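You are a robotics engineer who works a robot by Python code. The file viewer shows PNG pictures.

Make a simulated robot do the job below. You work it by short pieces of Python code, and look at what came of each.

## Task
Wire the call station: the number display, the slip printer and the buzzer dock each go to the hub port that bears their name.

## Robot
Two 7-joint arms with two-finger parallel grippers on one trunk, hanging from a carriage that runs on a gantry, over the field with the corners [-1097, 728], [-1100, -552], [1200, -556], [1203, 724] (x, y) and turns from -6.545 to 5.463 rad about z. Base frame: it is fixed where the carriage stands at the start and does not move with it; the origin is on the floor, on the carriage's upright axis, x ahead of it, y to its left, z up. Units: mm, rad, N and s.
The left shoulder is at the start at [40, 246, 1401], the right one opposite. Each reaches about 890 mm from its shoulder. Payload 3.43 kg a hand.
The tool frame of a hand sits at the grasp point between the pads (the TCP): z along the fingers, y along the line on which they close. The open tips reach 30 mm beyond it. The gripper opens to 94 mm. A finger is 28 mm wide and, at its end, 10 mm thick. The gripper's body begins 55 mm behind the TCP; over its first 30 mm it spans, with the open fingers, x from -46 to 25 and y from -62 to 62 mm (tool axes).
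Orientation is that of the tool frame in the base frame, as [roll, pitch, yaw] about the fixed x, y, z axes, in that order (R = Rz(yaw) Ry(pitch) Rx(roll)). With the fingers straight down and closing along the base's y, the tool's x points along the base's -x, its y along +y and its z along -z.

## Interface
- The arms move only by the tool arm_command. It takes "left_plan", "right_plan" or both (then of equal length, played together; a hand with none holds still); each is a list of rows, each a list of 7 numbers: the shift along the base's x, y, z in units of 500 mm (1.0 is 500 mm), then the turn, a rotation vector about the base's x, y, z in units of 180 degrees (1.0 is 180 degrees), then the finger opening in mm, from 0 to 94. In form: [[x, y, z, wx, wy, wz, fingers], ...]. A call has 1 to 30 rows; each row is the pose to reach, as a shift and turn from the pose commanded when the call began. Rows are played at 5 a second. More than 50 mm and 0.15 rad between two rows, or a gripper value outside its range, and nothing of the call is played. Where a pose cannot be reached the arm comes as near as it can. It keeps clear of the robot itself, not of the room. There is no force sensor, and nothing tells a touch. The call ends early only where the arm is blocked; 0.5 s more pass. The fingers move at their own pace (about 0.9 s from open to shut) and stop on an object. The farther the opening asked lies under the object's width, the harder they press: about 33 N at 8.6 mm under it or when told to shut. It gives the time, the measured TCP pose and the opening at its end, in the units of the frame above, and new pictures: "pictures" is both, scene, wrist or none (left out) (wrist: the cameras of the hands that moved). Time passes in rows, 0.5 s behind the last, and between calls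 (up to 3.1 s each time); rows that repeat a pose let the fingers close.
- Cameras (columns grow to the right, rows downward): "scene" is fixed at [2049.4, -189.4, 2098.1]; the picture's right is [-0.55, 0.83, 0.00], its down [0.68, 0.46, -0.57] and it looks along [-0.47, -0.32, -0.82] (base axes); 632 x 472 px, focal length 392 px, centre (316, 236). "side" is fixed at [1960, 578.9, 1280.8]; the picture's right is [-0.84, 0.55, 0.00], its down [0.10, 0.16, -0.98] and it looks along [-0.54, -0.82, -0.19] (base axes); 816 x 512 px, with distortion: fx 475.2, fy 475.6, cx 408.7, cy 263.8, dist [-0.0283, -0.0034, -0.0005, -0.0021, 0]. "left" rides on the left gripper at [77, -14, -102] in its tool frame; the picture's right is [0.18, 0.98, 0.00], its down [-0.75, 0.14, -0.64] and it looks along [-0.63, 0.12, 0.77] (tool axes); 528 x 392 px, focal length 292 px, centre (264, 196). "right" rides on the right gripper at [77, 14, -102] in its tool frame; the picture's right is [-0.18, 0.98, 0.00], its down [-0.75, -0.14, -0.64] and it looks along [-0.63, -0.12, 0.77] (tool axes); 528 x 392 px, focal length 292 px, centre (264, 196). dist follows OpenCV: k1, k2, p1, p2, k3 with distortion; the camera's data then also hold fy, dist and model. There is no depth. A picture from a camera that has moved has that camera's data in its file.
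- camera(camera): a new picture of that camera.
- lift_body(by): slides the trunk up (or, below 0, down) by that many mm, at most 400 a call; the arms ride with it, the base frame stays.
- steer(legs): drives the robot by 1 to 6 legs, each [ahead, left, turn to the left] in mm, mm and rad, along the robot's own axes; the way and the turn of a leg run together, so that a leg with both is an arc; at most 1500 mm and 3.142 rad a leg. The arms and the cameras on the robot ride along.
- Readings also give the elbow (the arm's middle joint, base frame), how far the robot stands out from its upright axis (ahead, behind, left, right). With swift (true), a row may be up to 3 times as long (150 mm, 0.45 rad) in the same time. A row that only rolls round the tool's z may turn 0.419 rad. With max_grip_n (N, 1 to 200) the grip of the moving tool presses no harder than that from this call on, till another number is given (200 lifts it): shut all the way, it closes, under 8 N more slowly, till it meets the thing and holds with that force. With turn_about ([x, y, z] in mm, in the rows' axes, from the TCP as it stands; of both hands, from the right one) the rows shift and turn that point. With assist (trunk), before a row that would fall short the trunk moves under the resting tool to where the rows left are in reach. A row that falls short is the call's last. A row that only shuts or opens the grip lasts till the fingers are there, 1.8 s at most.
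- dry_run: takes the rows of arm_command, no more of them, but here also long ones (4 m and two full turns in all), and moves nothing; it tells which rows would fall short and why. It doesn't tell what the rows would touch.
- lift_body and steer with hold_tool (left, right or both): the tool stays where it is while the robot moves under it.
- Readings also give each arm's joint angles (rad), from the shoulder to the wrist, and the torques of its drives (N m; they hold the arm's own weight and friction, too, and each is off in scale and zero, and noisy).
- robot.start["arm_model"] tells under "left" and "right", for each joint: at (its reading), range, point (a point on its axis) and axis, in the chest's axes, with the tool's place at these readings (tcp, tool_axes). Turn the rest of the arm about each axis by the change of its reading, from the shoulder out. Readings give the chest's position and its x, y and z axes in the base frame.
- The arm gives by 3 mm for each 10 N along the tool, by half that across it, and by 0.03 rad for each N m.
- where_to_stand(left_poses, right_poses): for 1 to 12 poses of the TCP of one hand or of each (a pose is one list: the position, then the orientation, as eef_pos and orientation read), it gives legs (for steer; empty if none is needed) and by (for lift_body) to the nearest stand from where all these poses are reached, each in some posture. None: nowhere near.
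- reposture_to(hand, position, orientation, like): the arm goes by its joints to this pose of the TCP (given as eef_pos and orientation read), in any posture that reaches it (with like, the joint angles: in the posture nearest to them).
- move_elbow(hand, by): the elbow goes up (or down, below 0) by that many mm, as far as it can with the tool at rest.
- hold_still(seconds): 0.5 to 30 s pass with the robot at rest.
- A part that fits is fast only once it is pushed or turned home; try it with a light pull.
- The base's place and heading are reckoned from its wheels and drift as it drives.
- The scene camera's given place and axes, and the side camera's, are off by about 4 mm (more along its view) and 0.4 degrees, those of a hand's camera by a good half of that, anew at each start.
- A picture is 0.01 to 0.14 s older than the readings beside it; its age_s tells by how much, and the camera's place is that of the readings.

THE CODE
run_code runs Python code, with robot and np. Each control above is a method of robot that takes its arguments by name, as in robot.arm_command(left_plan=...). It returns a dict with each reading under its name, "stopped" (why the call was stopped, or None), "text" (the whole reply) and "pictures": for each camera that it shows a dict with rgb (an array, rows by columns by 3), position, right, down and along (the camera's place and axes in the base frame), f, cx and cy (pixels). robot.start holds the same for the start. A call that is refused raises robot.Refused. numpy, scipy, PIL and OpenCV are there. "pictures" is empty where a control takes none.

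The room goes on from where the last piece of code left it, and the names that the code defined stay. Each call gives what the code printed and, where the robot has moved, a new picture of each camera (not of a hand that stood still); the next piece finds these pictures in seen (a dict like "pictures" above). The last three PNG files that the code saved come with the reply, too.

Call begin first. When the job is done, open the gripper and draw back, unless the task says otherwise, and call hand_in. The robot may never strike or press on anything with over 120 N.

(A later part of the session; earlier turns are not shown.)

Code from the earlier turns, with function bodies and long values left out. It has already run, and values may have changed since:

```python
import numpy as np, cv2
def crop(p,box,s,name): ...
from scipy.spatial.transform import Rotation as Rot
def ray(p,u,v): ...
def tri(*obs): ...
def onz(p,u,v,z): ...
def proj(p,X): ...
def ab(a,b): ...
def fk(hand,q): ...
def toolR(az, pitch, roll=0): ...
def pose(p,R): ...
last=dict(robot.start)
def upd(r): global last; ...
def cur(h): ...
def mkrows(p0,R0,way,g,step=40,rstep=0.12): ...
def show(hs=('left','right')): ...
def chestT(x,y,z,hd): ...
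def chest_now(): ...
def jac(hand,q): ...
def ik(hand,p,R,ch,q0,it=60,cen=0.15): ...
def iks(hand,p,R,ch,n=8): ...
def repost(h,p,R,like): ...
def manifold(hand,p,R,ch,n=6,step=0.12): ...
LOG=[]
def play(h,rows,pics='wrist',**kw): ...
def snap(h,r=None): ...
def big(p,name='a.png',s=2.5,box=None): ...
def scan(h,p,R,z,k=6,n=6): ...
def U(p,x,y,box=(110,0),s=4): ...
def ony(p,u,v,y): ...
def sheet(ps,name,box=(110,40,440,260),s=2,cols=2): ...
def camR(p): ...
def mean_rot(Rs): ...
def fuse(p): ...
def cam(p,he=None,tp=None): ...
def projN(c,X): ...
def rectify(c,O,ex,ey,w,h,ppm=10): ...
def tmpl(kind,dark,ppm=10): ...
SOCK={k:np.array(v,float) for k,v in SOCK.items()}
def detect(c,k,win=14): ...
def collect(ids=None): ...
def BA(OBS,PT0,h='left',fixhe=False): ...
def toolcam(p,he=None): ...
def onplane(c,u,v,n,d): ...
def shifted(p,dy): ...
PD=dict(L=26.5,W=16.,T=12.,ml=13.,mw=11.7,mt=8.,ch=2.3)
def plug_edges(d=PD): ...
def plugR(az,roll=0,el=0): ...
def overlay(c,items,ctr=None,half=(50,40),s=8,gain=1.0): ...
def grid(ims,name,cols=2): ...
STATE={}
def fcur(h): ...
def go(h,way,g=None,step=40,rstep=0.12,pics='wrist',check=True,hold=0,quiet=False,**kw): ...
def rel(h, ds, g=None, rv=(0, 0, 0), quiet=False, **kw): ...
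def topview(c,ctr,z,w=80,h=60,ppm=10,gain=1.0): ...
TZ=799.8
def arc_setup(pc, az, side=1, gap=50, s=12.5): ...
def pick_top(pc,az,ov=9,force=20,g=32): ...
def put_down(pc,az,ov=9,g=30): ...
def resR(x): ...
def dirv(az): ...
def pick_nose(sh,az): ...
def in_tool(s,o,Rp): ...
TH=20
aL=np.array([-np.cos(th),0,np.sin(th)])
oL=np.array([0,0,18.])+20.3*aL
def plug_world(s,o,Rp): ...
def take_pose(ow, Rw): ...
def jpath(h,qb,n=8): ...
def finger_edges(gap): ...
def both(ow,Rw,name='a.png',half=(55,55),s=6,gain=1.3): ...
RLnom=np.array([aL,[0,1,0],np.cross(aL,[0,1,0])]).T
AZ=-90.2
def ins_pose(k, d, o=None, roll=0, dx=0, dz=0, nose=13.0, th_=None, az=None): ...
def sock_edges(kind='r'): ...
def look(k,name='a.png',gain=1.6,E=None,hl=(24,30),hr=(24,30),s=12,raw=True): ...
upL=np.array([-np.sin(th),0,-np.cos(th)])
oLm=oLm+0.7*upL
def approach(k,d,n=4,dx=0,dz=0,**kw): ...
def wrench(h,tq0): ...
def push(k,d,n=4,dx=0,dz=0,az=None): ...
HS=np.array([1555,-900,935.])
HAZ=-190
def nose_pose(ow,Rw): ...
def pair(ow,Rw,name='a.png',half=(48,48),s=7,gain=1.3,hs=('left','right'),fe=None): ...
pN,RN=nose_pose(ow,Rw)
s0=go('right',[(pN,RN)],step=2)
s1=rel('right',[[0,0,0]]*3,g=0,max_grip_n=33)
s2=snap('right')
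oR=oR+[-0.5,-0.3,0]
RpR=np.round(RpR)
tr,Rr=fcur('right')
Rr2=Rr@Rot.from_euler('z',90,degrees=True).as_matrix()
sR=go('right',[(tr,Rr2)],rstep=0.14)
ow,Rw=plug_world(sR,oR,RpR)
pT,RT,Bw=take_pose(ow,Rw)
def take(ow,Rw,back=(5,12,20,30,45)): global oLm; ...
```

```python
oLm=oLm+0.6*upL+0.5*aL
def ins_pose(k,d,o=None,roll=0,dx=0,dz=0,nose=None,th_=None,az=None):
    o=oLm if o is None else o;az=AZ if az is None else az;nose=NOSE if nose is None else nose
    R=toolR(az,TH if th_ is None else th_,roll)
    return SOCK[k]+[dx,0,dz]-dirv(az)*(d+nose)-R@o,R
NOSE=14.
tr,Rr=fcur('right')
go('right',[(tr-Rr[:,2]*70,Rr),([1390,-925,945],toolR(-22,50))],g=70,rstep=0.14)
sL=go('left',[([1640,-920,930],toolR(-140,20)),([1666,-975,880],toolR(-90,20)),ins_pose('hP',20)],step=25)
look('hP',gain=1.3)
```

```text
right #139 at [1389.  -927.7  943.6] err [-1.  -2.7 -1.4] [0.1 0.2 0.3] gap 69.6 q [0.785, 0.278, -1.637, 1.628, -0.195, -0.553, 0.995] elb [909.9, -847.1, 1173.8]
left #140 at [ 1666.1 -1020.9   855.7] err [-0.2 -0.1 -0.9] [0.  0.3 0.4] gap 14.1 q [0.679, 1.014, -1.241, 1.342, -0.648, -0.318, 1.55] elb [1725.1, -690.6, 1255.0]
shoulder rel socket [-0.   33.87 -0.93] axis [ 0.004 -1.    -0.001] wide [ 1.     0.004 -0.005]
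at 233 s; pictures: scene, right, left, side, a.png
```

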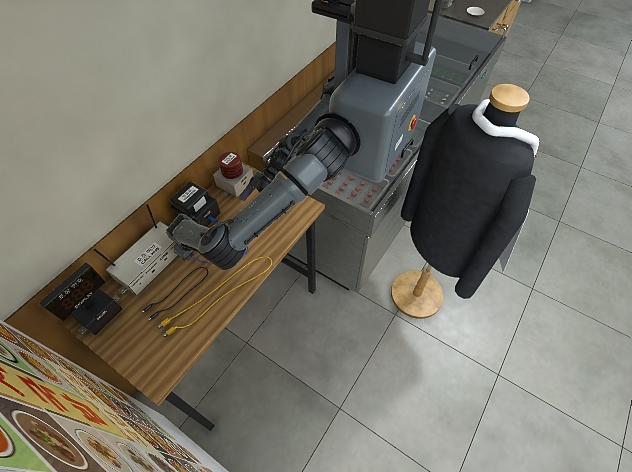

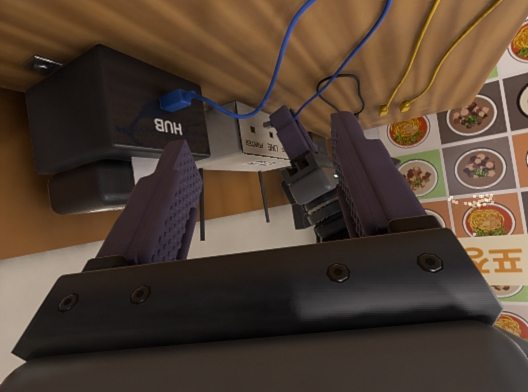

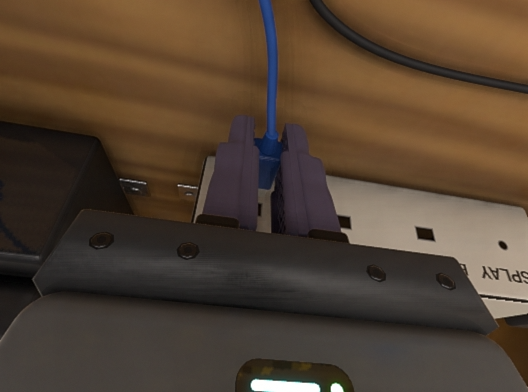

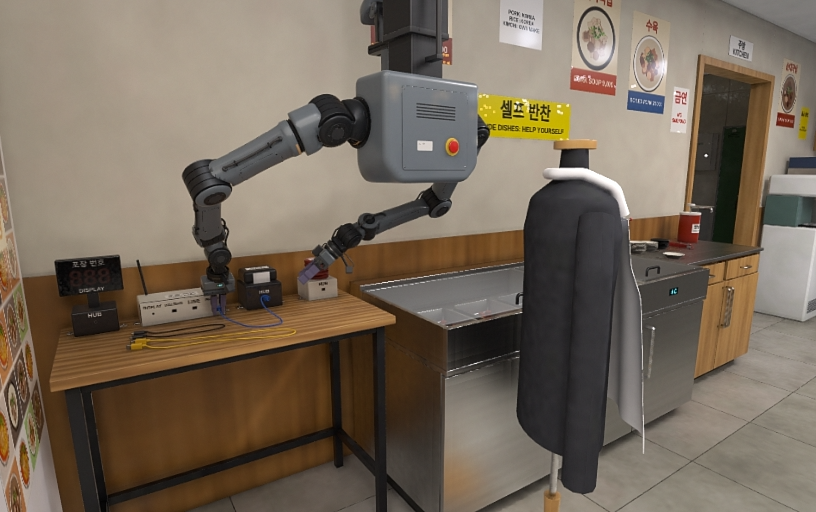

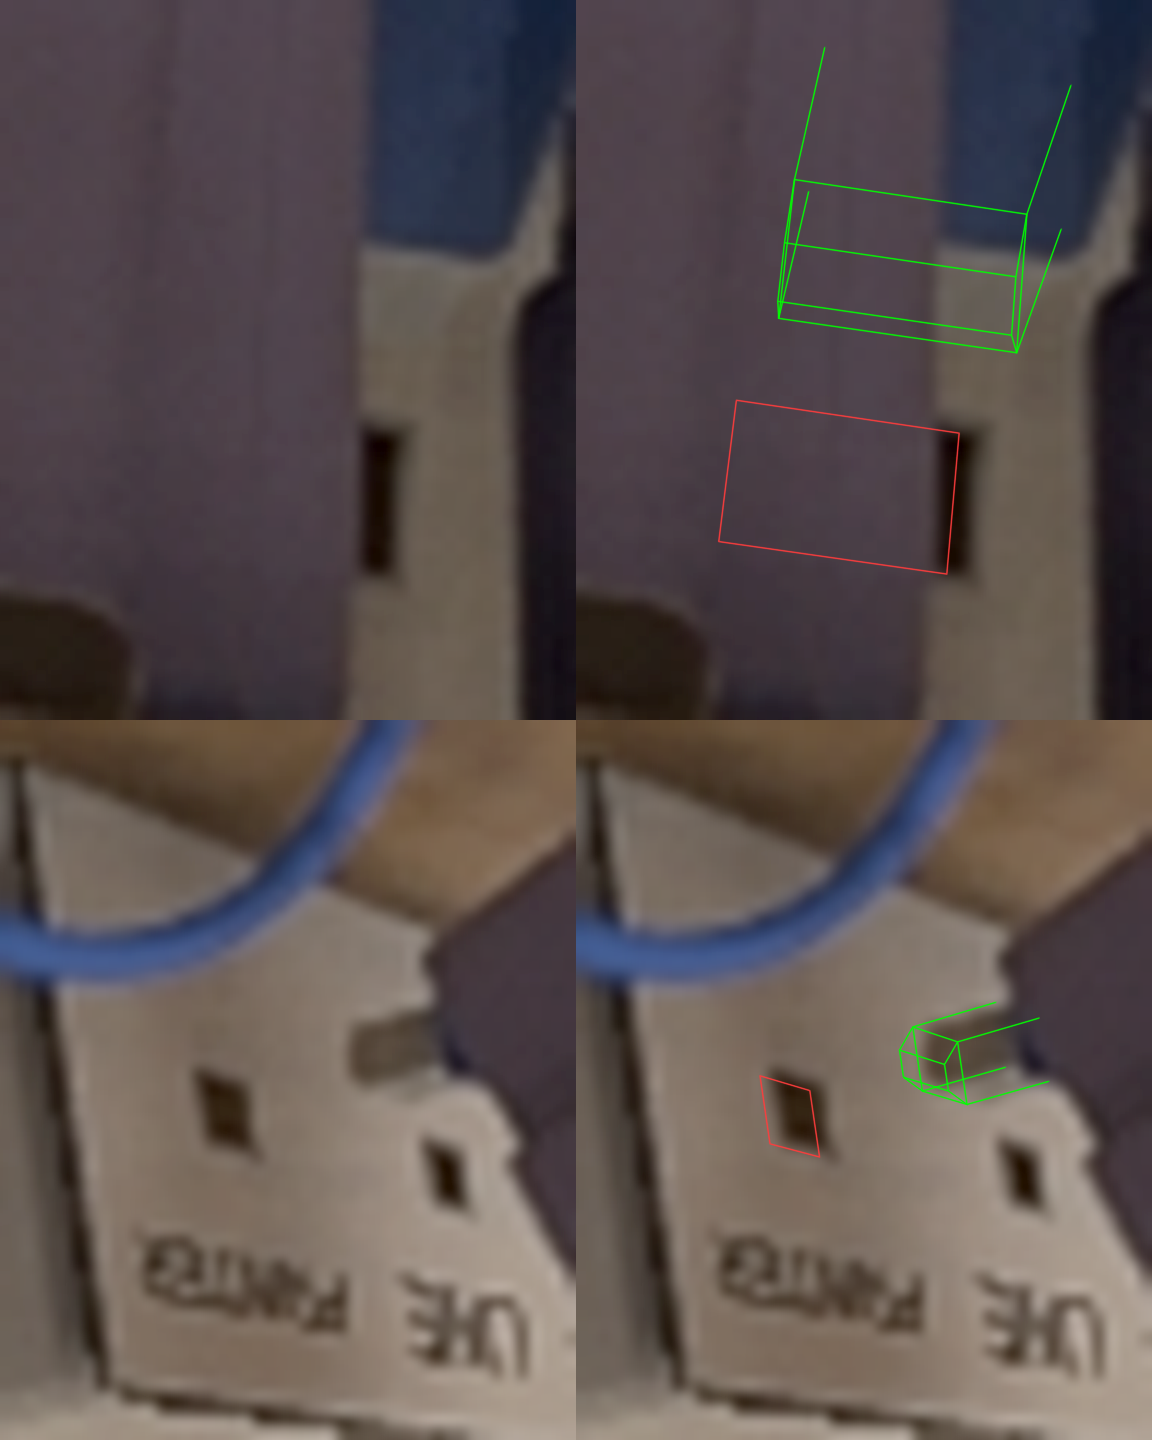

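```python
from scipy.ndimage import gaussian_filter1d
def edges(c,O,show=False):
    ppm=20;im=rectify(c,O,[1,0,0],[0,0,1],22,16,ppm).astype(float).mean(2)
    xs=(np.arange(im.shape[1])+0.5)/ppm-11;zs=(np.arange(im.shape[0])+0.5)/ppm-8
    pr=im[(zs>0.5)&(zs<3.0)].mean(0);g=gaussian_filter1d(pr,4,order=1);m=(xs>4.7)&(xs<8.5);xe=xs[m][g[m].argmax()]
    pr=im[:,(xs>xe-1.7)&(xs<xe-0.8)].mean(1);g=gaussian_filter1d(pr,4,order=1);m=(zs>2)&(zs<7.5);ze=zs[m][g[m].argmax()]
    return xe,ze
cal=[]
for i,k in((16,'hP'),(21,'hB'),(13,'buz'),(2,'hP'),(3,'hB'),(18,'hP')):
    c_=cam(LOG[i]);X=detect(c_,k,6)[2];cal.append(edges(c_,X))
print(np.round(cal,2));EC=np.mean(cal,0)
def resid(k,s=None):
    s=STATE['left'] if s is None else s
    e=np.array(edges(cam(s),SOCK[k]))-EC
    ow,Rw=plug_world(s,oLm,RLnom);n=ow+Rw[:,0]*NOSE-SOCK[k]
    print('socket seen off by',e.round(2),' nose rel seen socket: dx %.2f dz %.2f, %.1f before face'%(n[0]-e[0],n[2]-e[1],n[1]))
    return n[0]-e[0],n[2]-e[1],n[1]
dx,dz,dy=resid('hP')
rel('left',[np.array([-dx,-(dy-8),-dz])*f for f in(.3,.6,1,1)]);dx,dz,dy=resid('hP')
rel('left',[np.array([-dx,-(dy-3),-dz])*f for f in(.5,1,1)]);dx,dz,dy=resid('hP')
look('hP',gain=1.3)
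```

```text
[[6.52 4.53]
 [6.43 4.47]
 [6.52 4.43]
 [6.48 4.62]
 [6.62 4.57]
 [6.52 4.47]]
socket seen off by [ 0.96 -0.09]  nose rel seen socket: dx -0.90 dz -0.84, 19.9 before face
left #142 at [ 1666.4 -1033.    857.9] gap 14.1 tq [14.01, 10.22, 8.14, 4.0, 0.74, -0.13, 0.0]
socket seen off by [0.11 0.66]  nose rel seen socket: dx 0.24 dz 0.69, 7.8 before face
left #143 at [ 1667.1 -1038.9   857.1] gap 14.1 tq [15.19, 9.7, 7.99, 4.0, 0.76, -0.1, -0.01]
socket seen off by [0.01 1.26]  nose rel seen socket: dx 1.06 dz -0.70, 1.8 before face
shoulder rel socket [ 1.01 15.84  0.55] axis [ 0.004 -1.     0.001] wide [ 1.     0.004 -0.005]
at 235 s; pictures: scene, left, side, a.png
```

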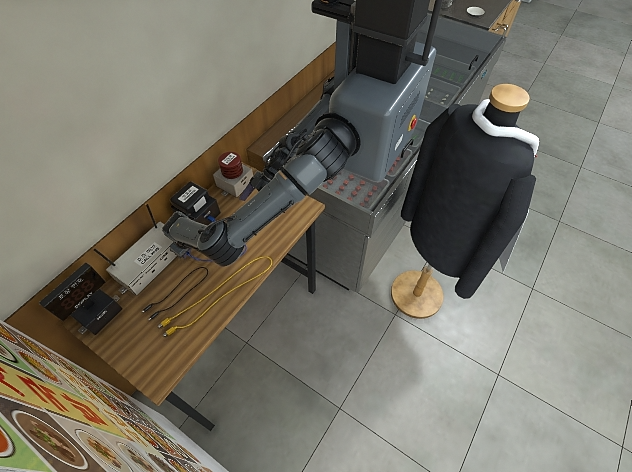

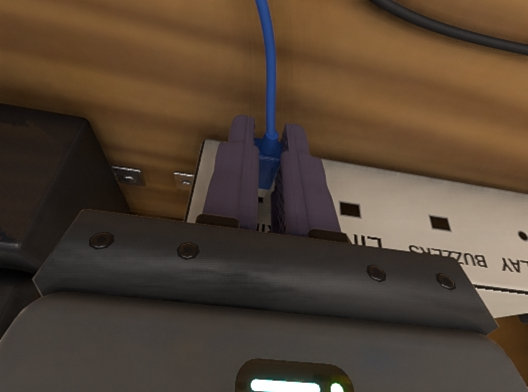

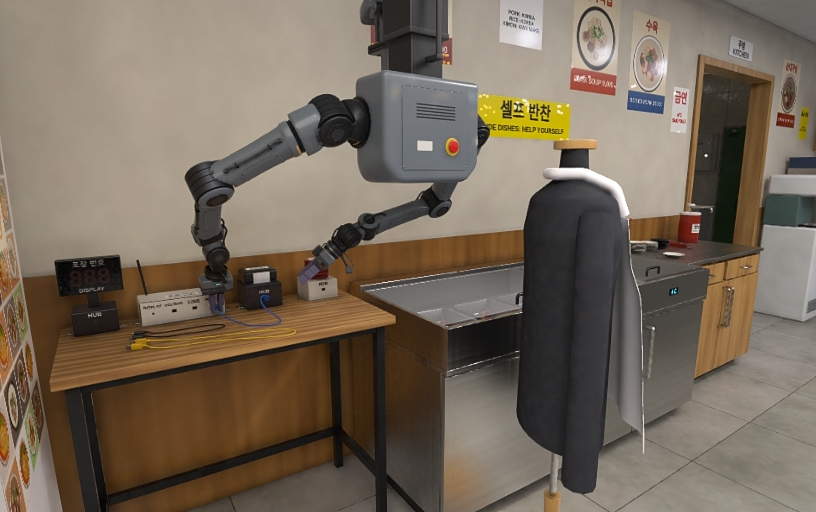

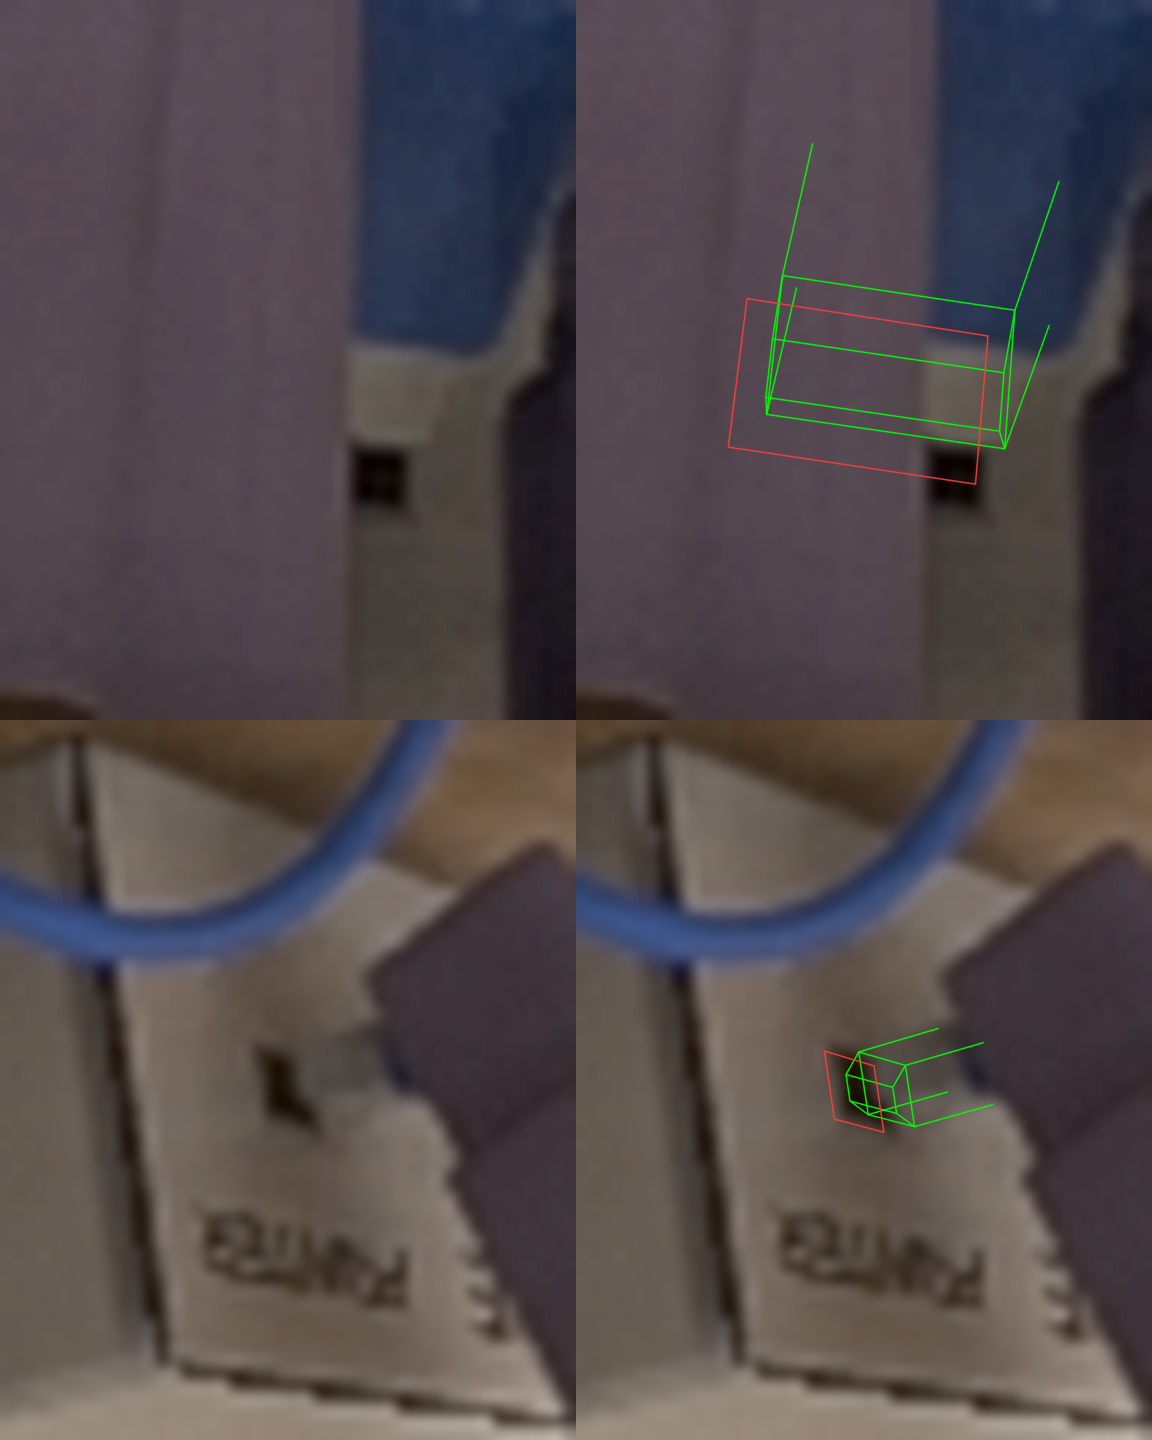

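```python
def edges(c,O,show=False):
    ppm=20;im=rectify(c,O,[1,0,0],[0,0,1],22,16,ppm).astype(float).mean(2)
    xs=(np.arange(im.shape[1])+0.5)/ppm-11;zs=(np.arange(im.shape[0])+0.5)/ppm-8
    ze=4.5;xe=6.5
    for it in range(3):
        pr=im[:,(xs>xe-1.7)&(xs<xe-0.8)].mean(1);g=gaussian_filter1d(pr,4,order=1);m=(zs>2)&(zs<7.5);ze=zs[m][g[m].argmax()]
        pr=im[(zs>ze-1.8)&(zs<ze-0.8)].mean(0);g=gaussian_filter1d(pr,4,order=1);m=(xs>4.7)&(xs<8.5);xe=xs[m][g[m].argmax()]
    return xe,ze
cal=[]
for i,k in((16,'hP'),(21,'hB'),(13,'buz'),(2,'hP'),(3,'hB'),(18,'hP')):
    c_=cam(LOG[i]);X=detect(c_,k,6)[2];cal.append(edges(c_,X))
EC=np.mean(cal,0);print(EC)
def servo(k,d=2.5,n=6,tx=0.3,tz=0.8):
    for i in range(n):
        dx,dz,dy=resid(k)
        if abs(dx)<tx and abs(dz)<tz and abs(dy-d)<1.3: return True
        v=np.array([-dx*0.8,-(dy-d)*(0.7 if abs(dy-d)>1 else 0),-dz*0.6]);rel('left',[v,v],quiet=True)
    resid(k);return False
print(servo('hP'))
look('hP',gain=1.3)
```

```text
[6.51666667 4.51666667]
socket seen off by [0.06 1.26]  nose rel seen socket: dx 1.01 dz -0.70, 1.8 before face
socket seen off by [-0.39 -0.19]  nose rel seen socket: dx -0.40 dz 1.17, 3.3 before face
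socket seen off by [-0.24  0.26]  nose rel seen socket: dx -0.49 dz 0.62, 3.4 before face
socket seen off by [0.66 0.41]  nose rel seen socket: dx 0.57 dz 0.25, 3.2 before face
socket seen off by [-0.24  0.56]  nose rel seen socket: dx 0.48 dz -0.70, 3.2 before face
socket seen off by [0.06 0.16]  nose rel seen socket: dx -0.54 dz -0.57, 3.4 before face
socket seen off by [ 0.71 -0.14]  nose rel seen socket: dx -0.52 dz 0.61, 3.5 before face
False
shoulder rel socket [ 0.12 17.51  0.47] axis [ 0.005 -1.     0.   ] wide [ 1.     0.005 -0.004]
at 238 s; pictures: scene, side, a.png
```

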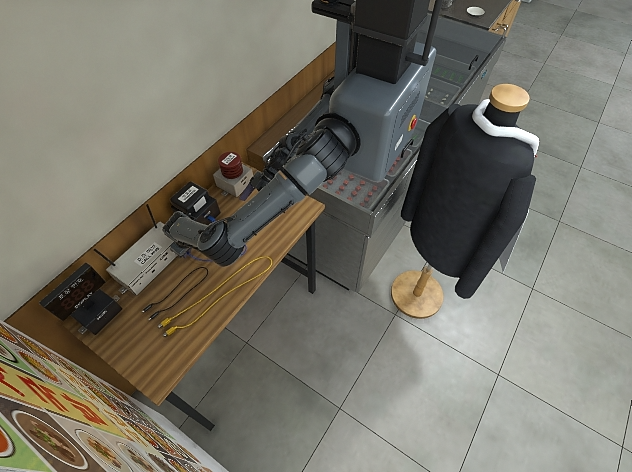

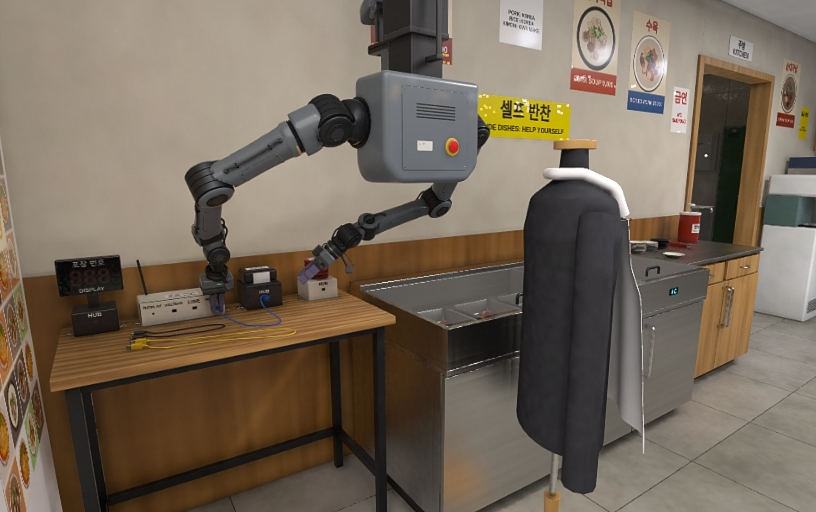

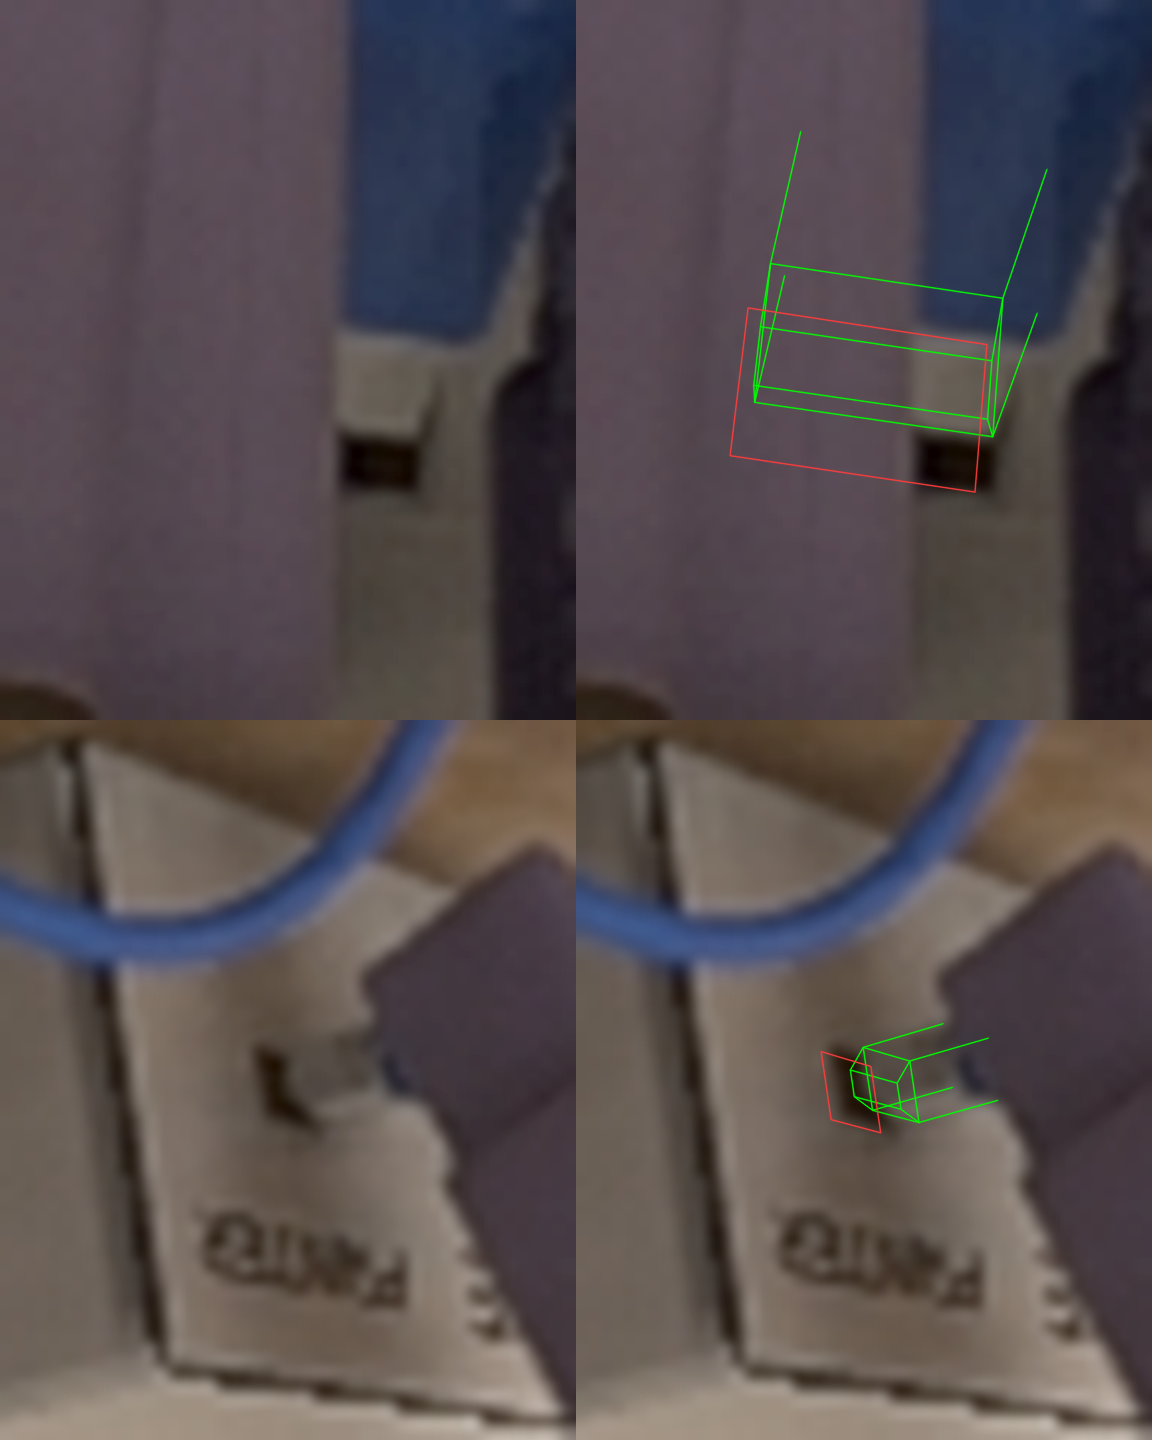

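```python
TQ0=np.array(last['left_joint torques'])
push('hP',2.5,n=2);resid('hP')
for i in range(3):
    s=push('hP',2.5,n=2)
    if wrench('left',TQ0)[1]<-6: break
look('hP',gain=1.3)
```

```text
#152 shoulder rel socket [ 0.4 15.3  0.6] F [-0.3 -1.5 -1.8] gap 14.0
socket seen off by [0.61 0.11]  nose rel seen socket: dx -0.14 dz 0.46, 1.3 before face
#153 shoulder rel socket [ 1.1 11.9  0.3] F [ 0.1 -2.8 -3.3] gap 14.0
#154 shoulder rel socket [ 0.8 10.9  0.8] F [ 0.4 -4.3 -1.6] gap 14.0
#155 shoulder rel socket [0.2 7.4 0.7] F [ 0.4 -3.4  0.9] gap 14.0
shoulder rel socket [0.25 7.44 0.68] axis [ 0.001 -1.    -0.002] wide [ 1.     0.001 -0.002]
at 241 s; pictures: scene, left, side, a.png
```

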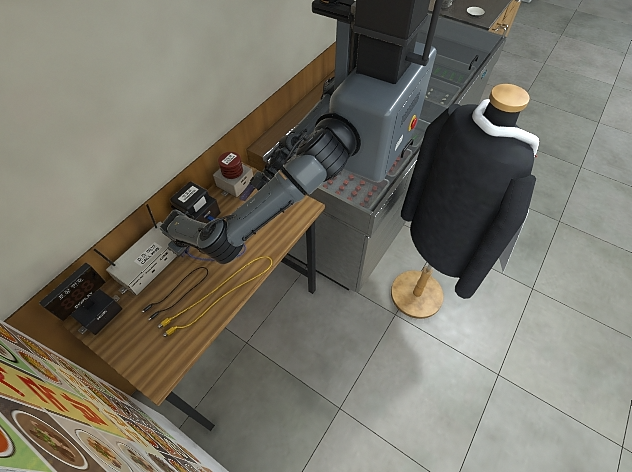

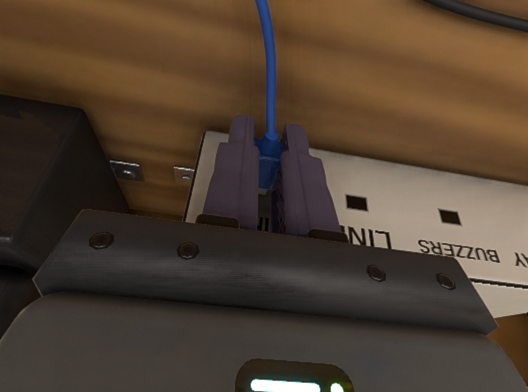

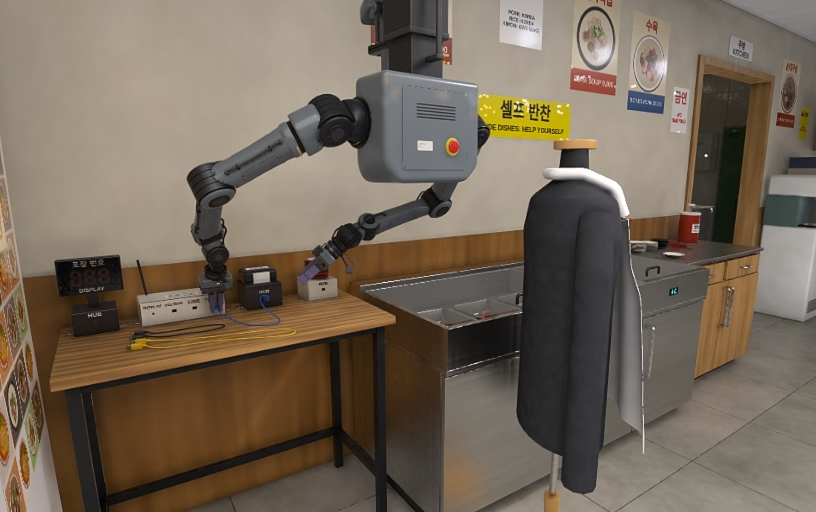

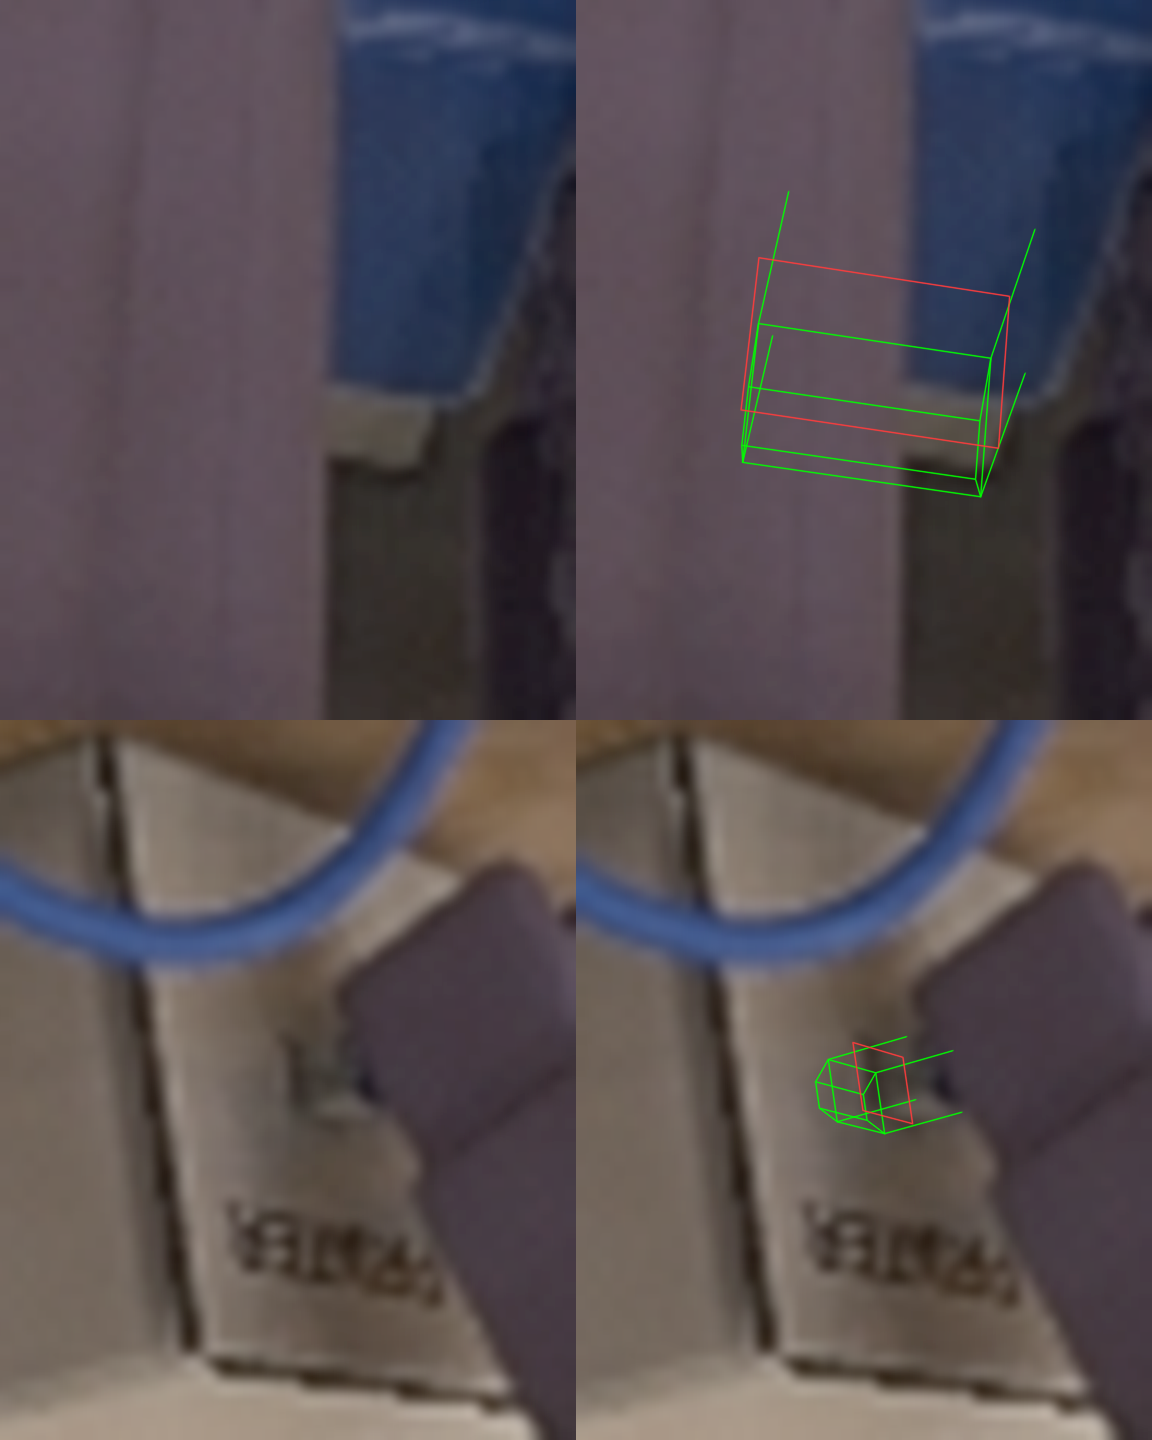

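```python
def depth(k): return (plug_world(STATE['left'],oLm,RLnom)[0]-SOCK[k])[1]
def seat(k,fmax=16,fpull=4,nmax=9):
    for i in range(nmax):
        push(k,2.5,n=2);F=wrench('left',TQ0)[1]
        if (F<-fmax and depth(k)<1.5) or F<-24: break
    d0=depth(k)
    if d0>1.5: print('NOT HOME');return False
    back=0
    for i in range(10):
        st=3 if wrench('left',TQ0)[1]<-6 else 1.3
        push(k,-st,n=2);back+=st
        if wrench('left',TQ0)[1]>fpull or depth(k)>d0+4: break
    print('moved under pull',round(depth(k)-d0,1))
    push(k,back,n=5);push(k,-(back-3.0),n=3)
    return True
seat('hP')
```

```text
#157 shoulder rel socket [0.8 7.  0.2] F [ 0.8 -8.1 -0.5] gap 14.0
#158 shoulder rel socket [ 0.6  5.8 -0.3] F [-1.4 -7.1  0.4] gap 14.0
#159 shoulder rel socket [ 0.3  3.9 -0.4] F [ 0.4 -9.9 -3. ] gap 14.0
#160 shoulder rel socket [ 0.3  3.  -0. ] F [  1.7 -16.1  -8.1] gap 14.0
#161 shoulder rel socket [ 0.2 -0.8 -0.3] F [  1.2 -14.   -6. ] gap 14.0
#162 shoulder rel socket [ 0.3 -1.6 -0.2] F [  1.6 -14.6  -5.3] gap 14.0
#163 shoulder rel socket [ 0.1 -1.  -0.3] F [  2.8 -20.7  -9.5] gap 14.0
#164 shoulder rel socket [ 0.  -1.8 -0.1] F [  1.6 -17.6  -8.1] gap 14.0
#165 shoulder rel socket [ 0.4 -1.1 -0.7] F [  0.1 -11.5  -4.4] gap 14.0
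#166 shoulder rel socket [ 0.3 -1.  -0.5] F [-1.3 -6.1  1.4] gap 14.0
#167 shoulder rel socket [ 0.5 -0.4 -0.3] F [-1.9  1.   3.6] gap 14.0
#168 shoulder rel socket [ 0.6 -0.4 -0.4] F [-1.9  2.8  3.8] gap 14.0
#169 shoulder rel socket [ 0.6 -0.1 -0.5] F [-3.   4.1  4.3] gap 14.0
moved under pull 0.9
#170 shoulder rel socket [ 0.2 -1.8 -0.2] F [  0.7 -18.1  -6.5] gap 14.0
#171 shoulder rel socket [ 0.7 -0.2 -0.5] F [-2.5  2.4  4.6] gap 14.0
at 253 s; pictures: scene, left, side
```

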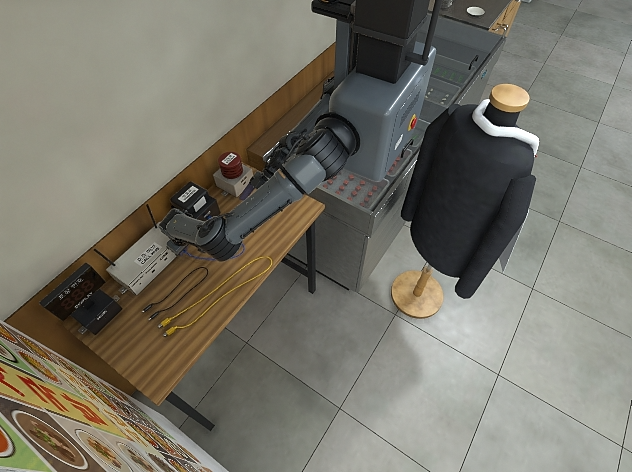

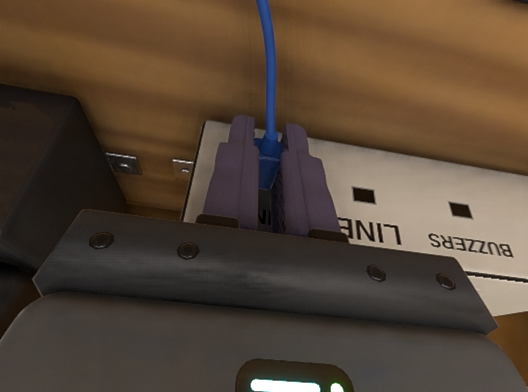

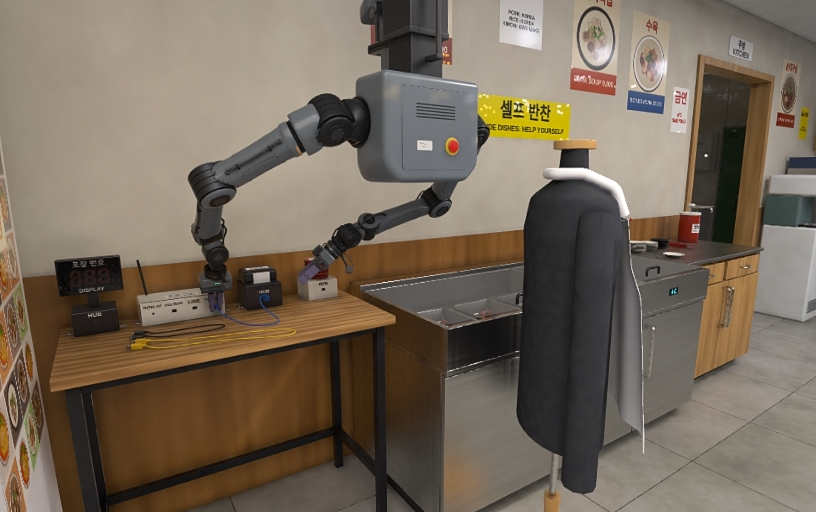

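```python
def release(k,g=30,name='a.png',gain=1.3):
    rel('left',[[0,0,0]]*3,g=g,quiet=True)
    tl,Rl=fcur('left')
    s=rel('left',[-Rl[:,2]*k_ for k_ in(4,10,18,28,40)])
    sR=snap('right')
    grid([overlay(cam(p),[],ctr=SOCK[k]+[0,10,0],half=h_,s=sc,gain=gain)[0] for p,h_,sc in((s,(48,48),7),(sR,(28,28),12))],name)
    return s
push('hP',2.5,n=2)
release('hP')
sA=go('left',[([1720,-980,920],toolR(-70,15)),([1850,-910,900],toolR(-30,0)),([1893,-895,870],toolR(-12,0))],g=70)
grid([topview(cam(sA),(1900,-895),815.3,110,90)],'b.png',1)
```

```text
#172 shoulder rel socket [ 0.5 -0.9 -0.3] F [-0.9 -3.1  0.1] gap 14.0
left #174 at [ 1666.4 -1041.5   893.7] gap 29.9 tq [15.03, 9.23, 8.55, 3.52, 0.61, 0.04, -0.05]
left #176 at [1892.2 -895.7  870.6] err [-0.8 -0.7  0.6] [-0.1  0.3 -0.2] gap 70.1 q [0.74, 1.012, -1.086, 0.595, -1.096, -0.016, 2.328] elb [1729.0, -704.3, 1270.4]
at 260 s; pictures: scene, left, side, a.png, b.png
```

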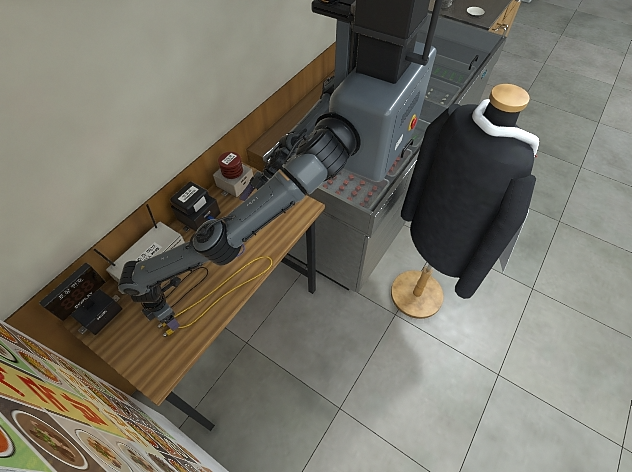

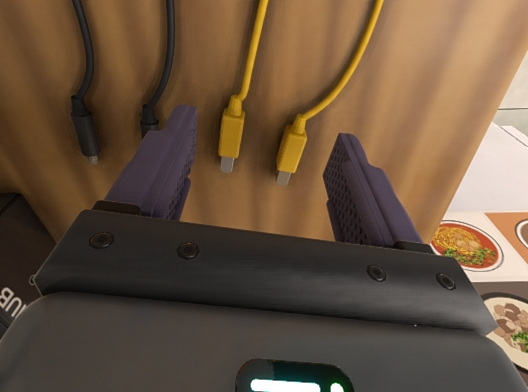

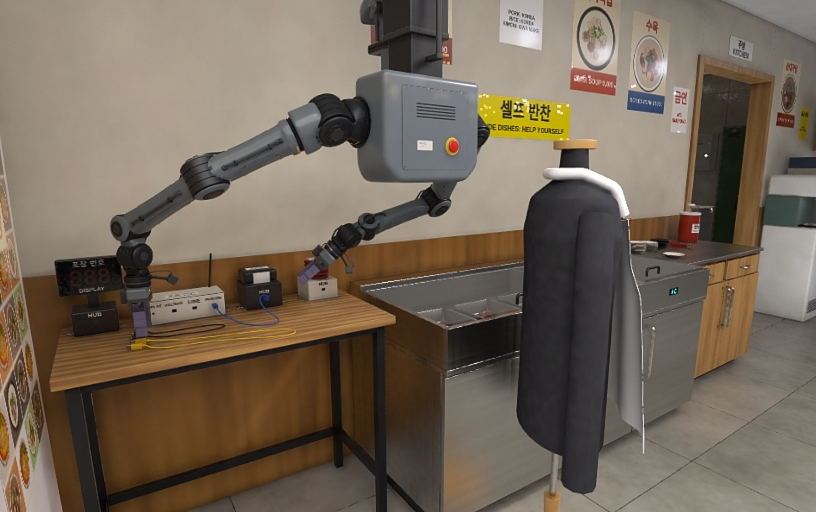

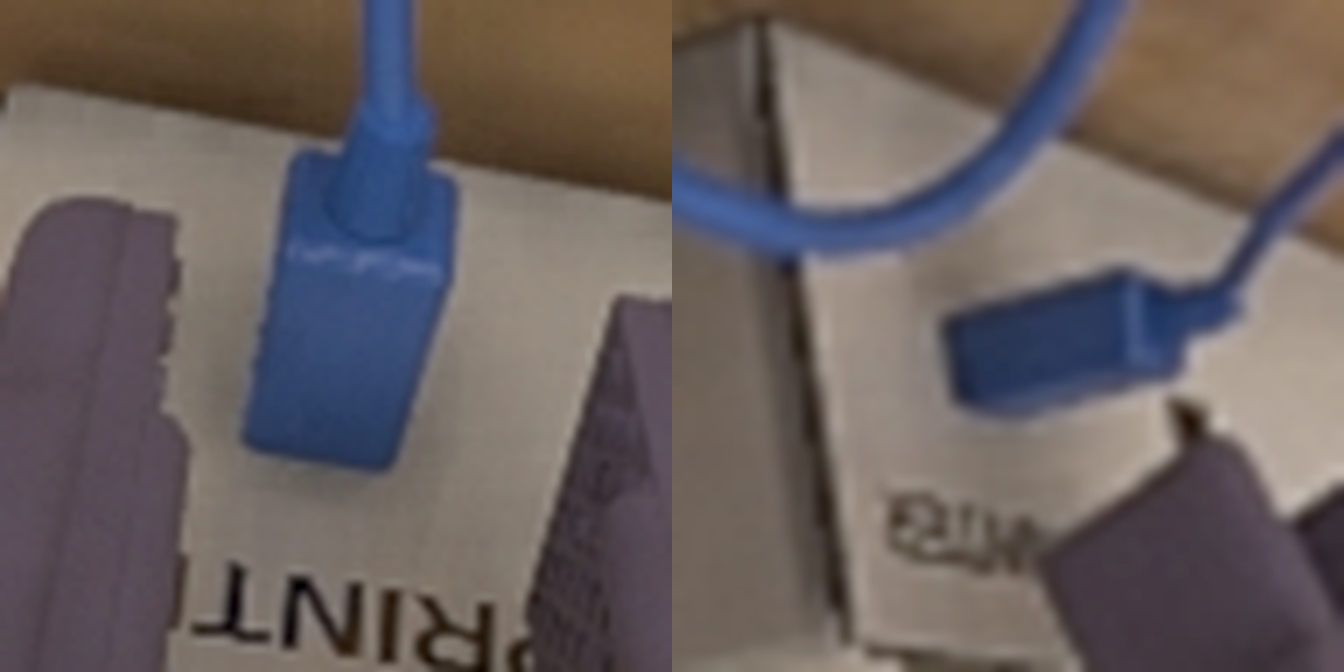

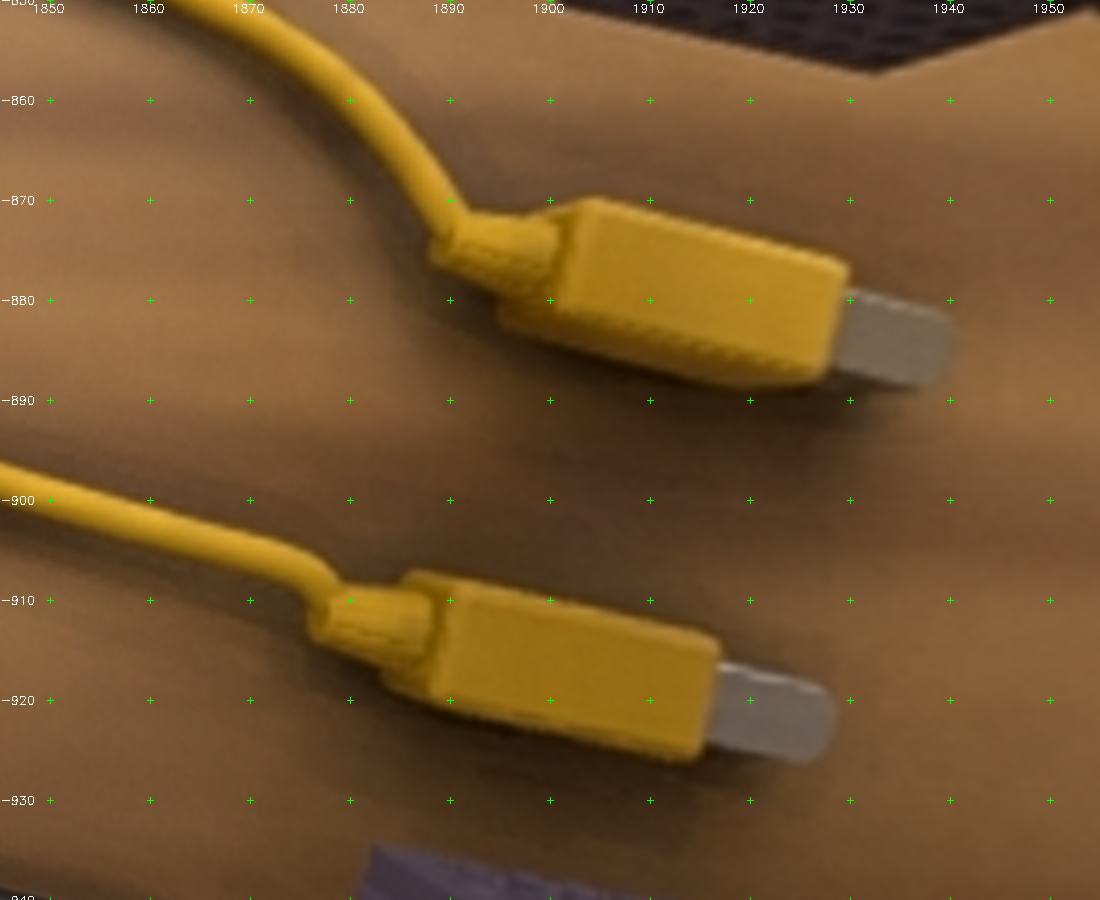

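```python
sh=np.array([1916,-920,TZ+7.85]);az=-11.5
go('left',[([1900,-917,866],toolR(az,0))],g=28,hold=2,quiet=True)
a=pick_top(sh-16.5*dirv(az),az,ov=10,force=30,g=28)
assert 10.5<last['left_finger_gap']<13.5
o1L,R1L=in_tool(a[0],sh,plugR(az,90));print(o1L.round(1));o1L[1]=0.2;R1L=np.round(R1L)
go('left',[([1870,-945,900],toolR(-45,0)),([1780,-965,925],toolR(-110,0))],step=25)
go('right',[([1380,-880,945],toolR(-12,75))],g=28,quiet=True)
sL=go('left',[([1680,-945,950],toolR(-160,0)),(HS-toolR(HAZ,0)@o1L,toolR(HAZ,0))],step=25)
ow,Rw=plug_world(sL,o1L,R1L);pN,RN=nose_pose(ow,Rw)
sR=go('right',[(pN-RN[:,2]*100,RN),(pN-RN[:,2]*40,RN)],g=28,step=30)
pair(ow,Rw,fe='left')
```

```text
left #179 at [1899.6 -916.4  833.9] err [-0.2  0.3  0.2] [-0.2  0.1  0.1] gap 28.4 q [0.92, 0.749, -2.033, 0.229, -0.721, 0.653, 2.777] elb [1672.5, -765.1, 1234.6]
left #180 at [1899.4 -917.4  833.4] gap 11.7 tq [14.83, 10.55, 0.6, -4.41, -0.23, 0.01, -0.03]
left #181 at [1901.6 -915.7  863.4] gap 11.6 tq [15.41, 9.55, 2.57, -2.88, -0.12, 0.0, -0.06]
[-16.8  -0.1  26.2]
left #182 at [1779.3 -966.5  924.8] err [-0.7 -1.5 -0.2] [-0.1  0.3  0.3] gap 11.6 q [1.417, 1.061, -2.135, 1.203, -0.883, 0.166, 1.377] elb [1740.8, -738.5, 1361.3]
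left #184 at [1571.8 -901.6  962.2] err [0.2 1.1 1. ] [-0.1 -0.1 -0.2] gap 11.6 q [1.531, 1.077, -2.143, 1.936, -1.0, -0.227, 0.55] elb [1747.2, -738.9, 1383.1]
right #185 at [1484.6 -886.8  938.2] err [-0.4 -0.6  2.4] [ 0.2 -0.1  0.2] gap 28.0 q [0.536, 0.01, -1.686, 1.066, 0.353, 0.365, 0.696] elb [994.4, -777.7, 1115.7]
at 275 s; pictures: scene, right, left, side, a.png
```

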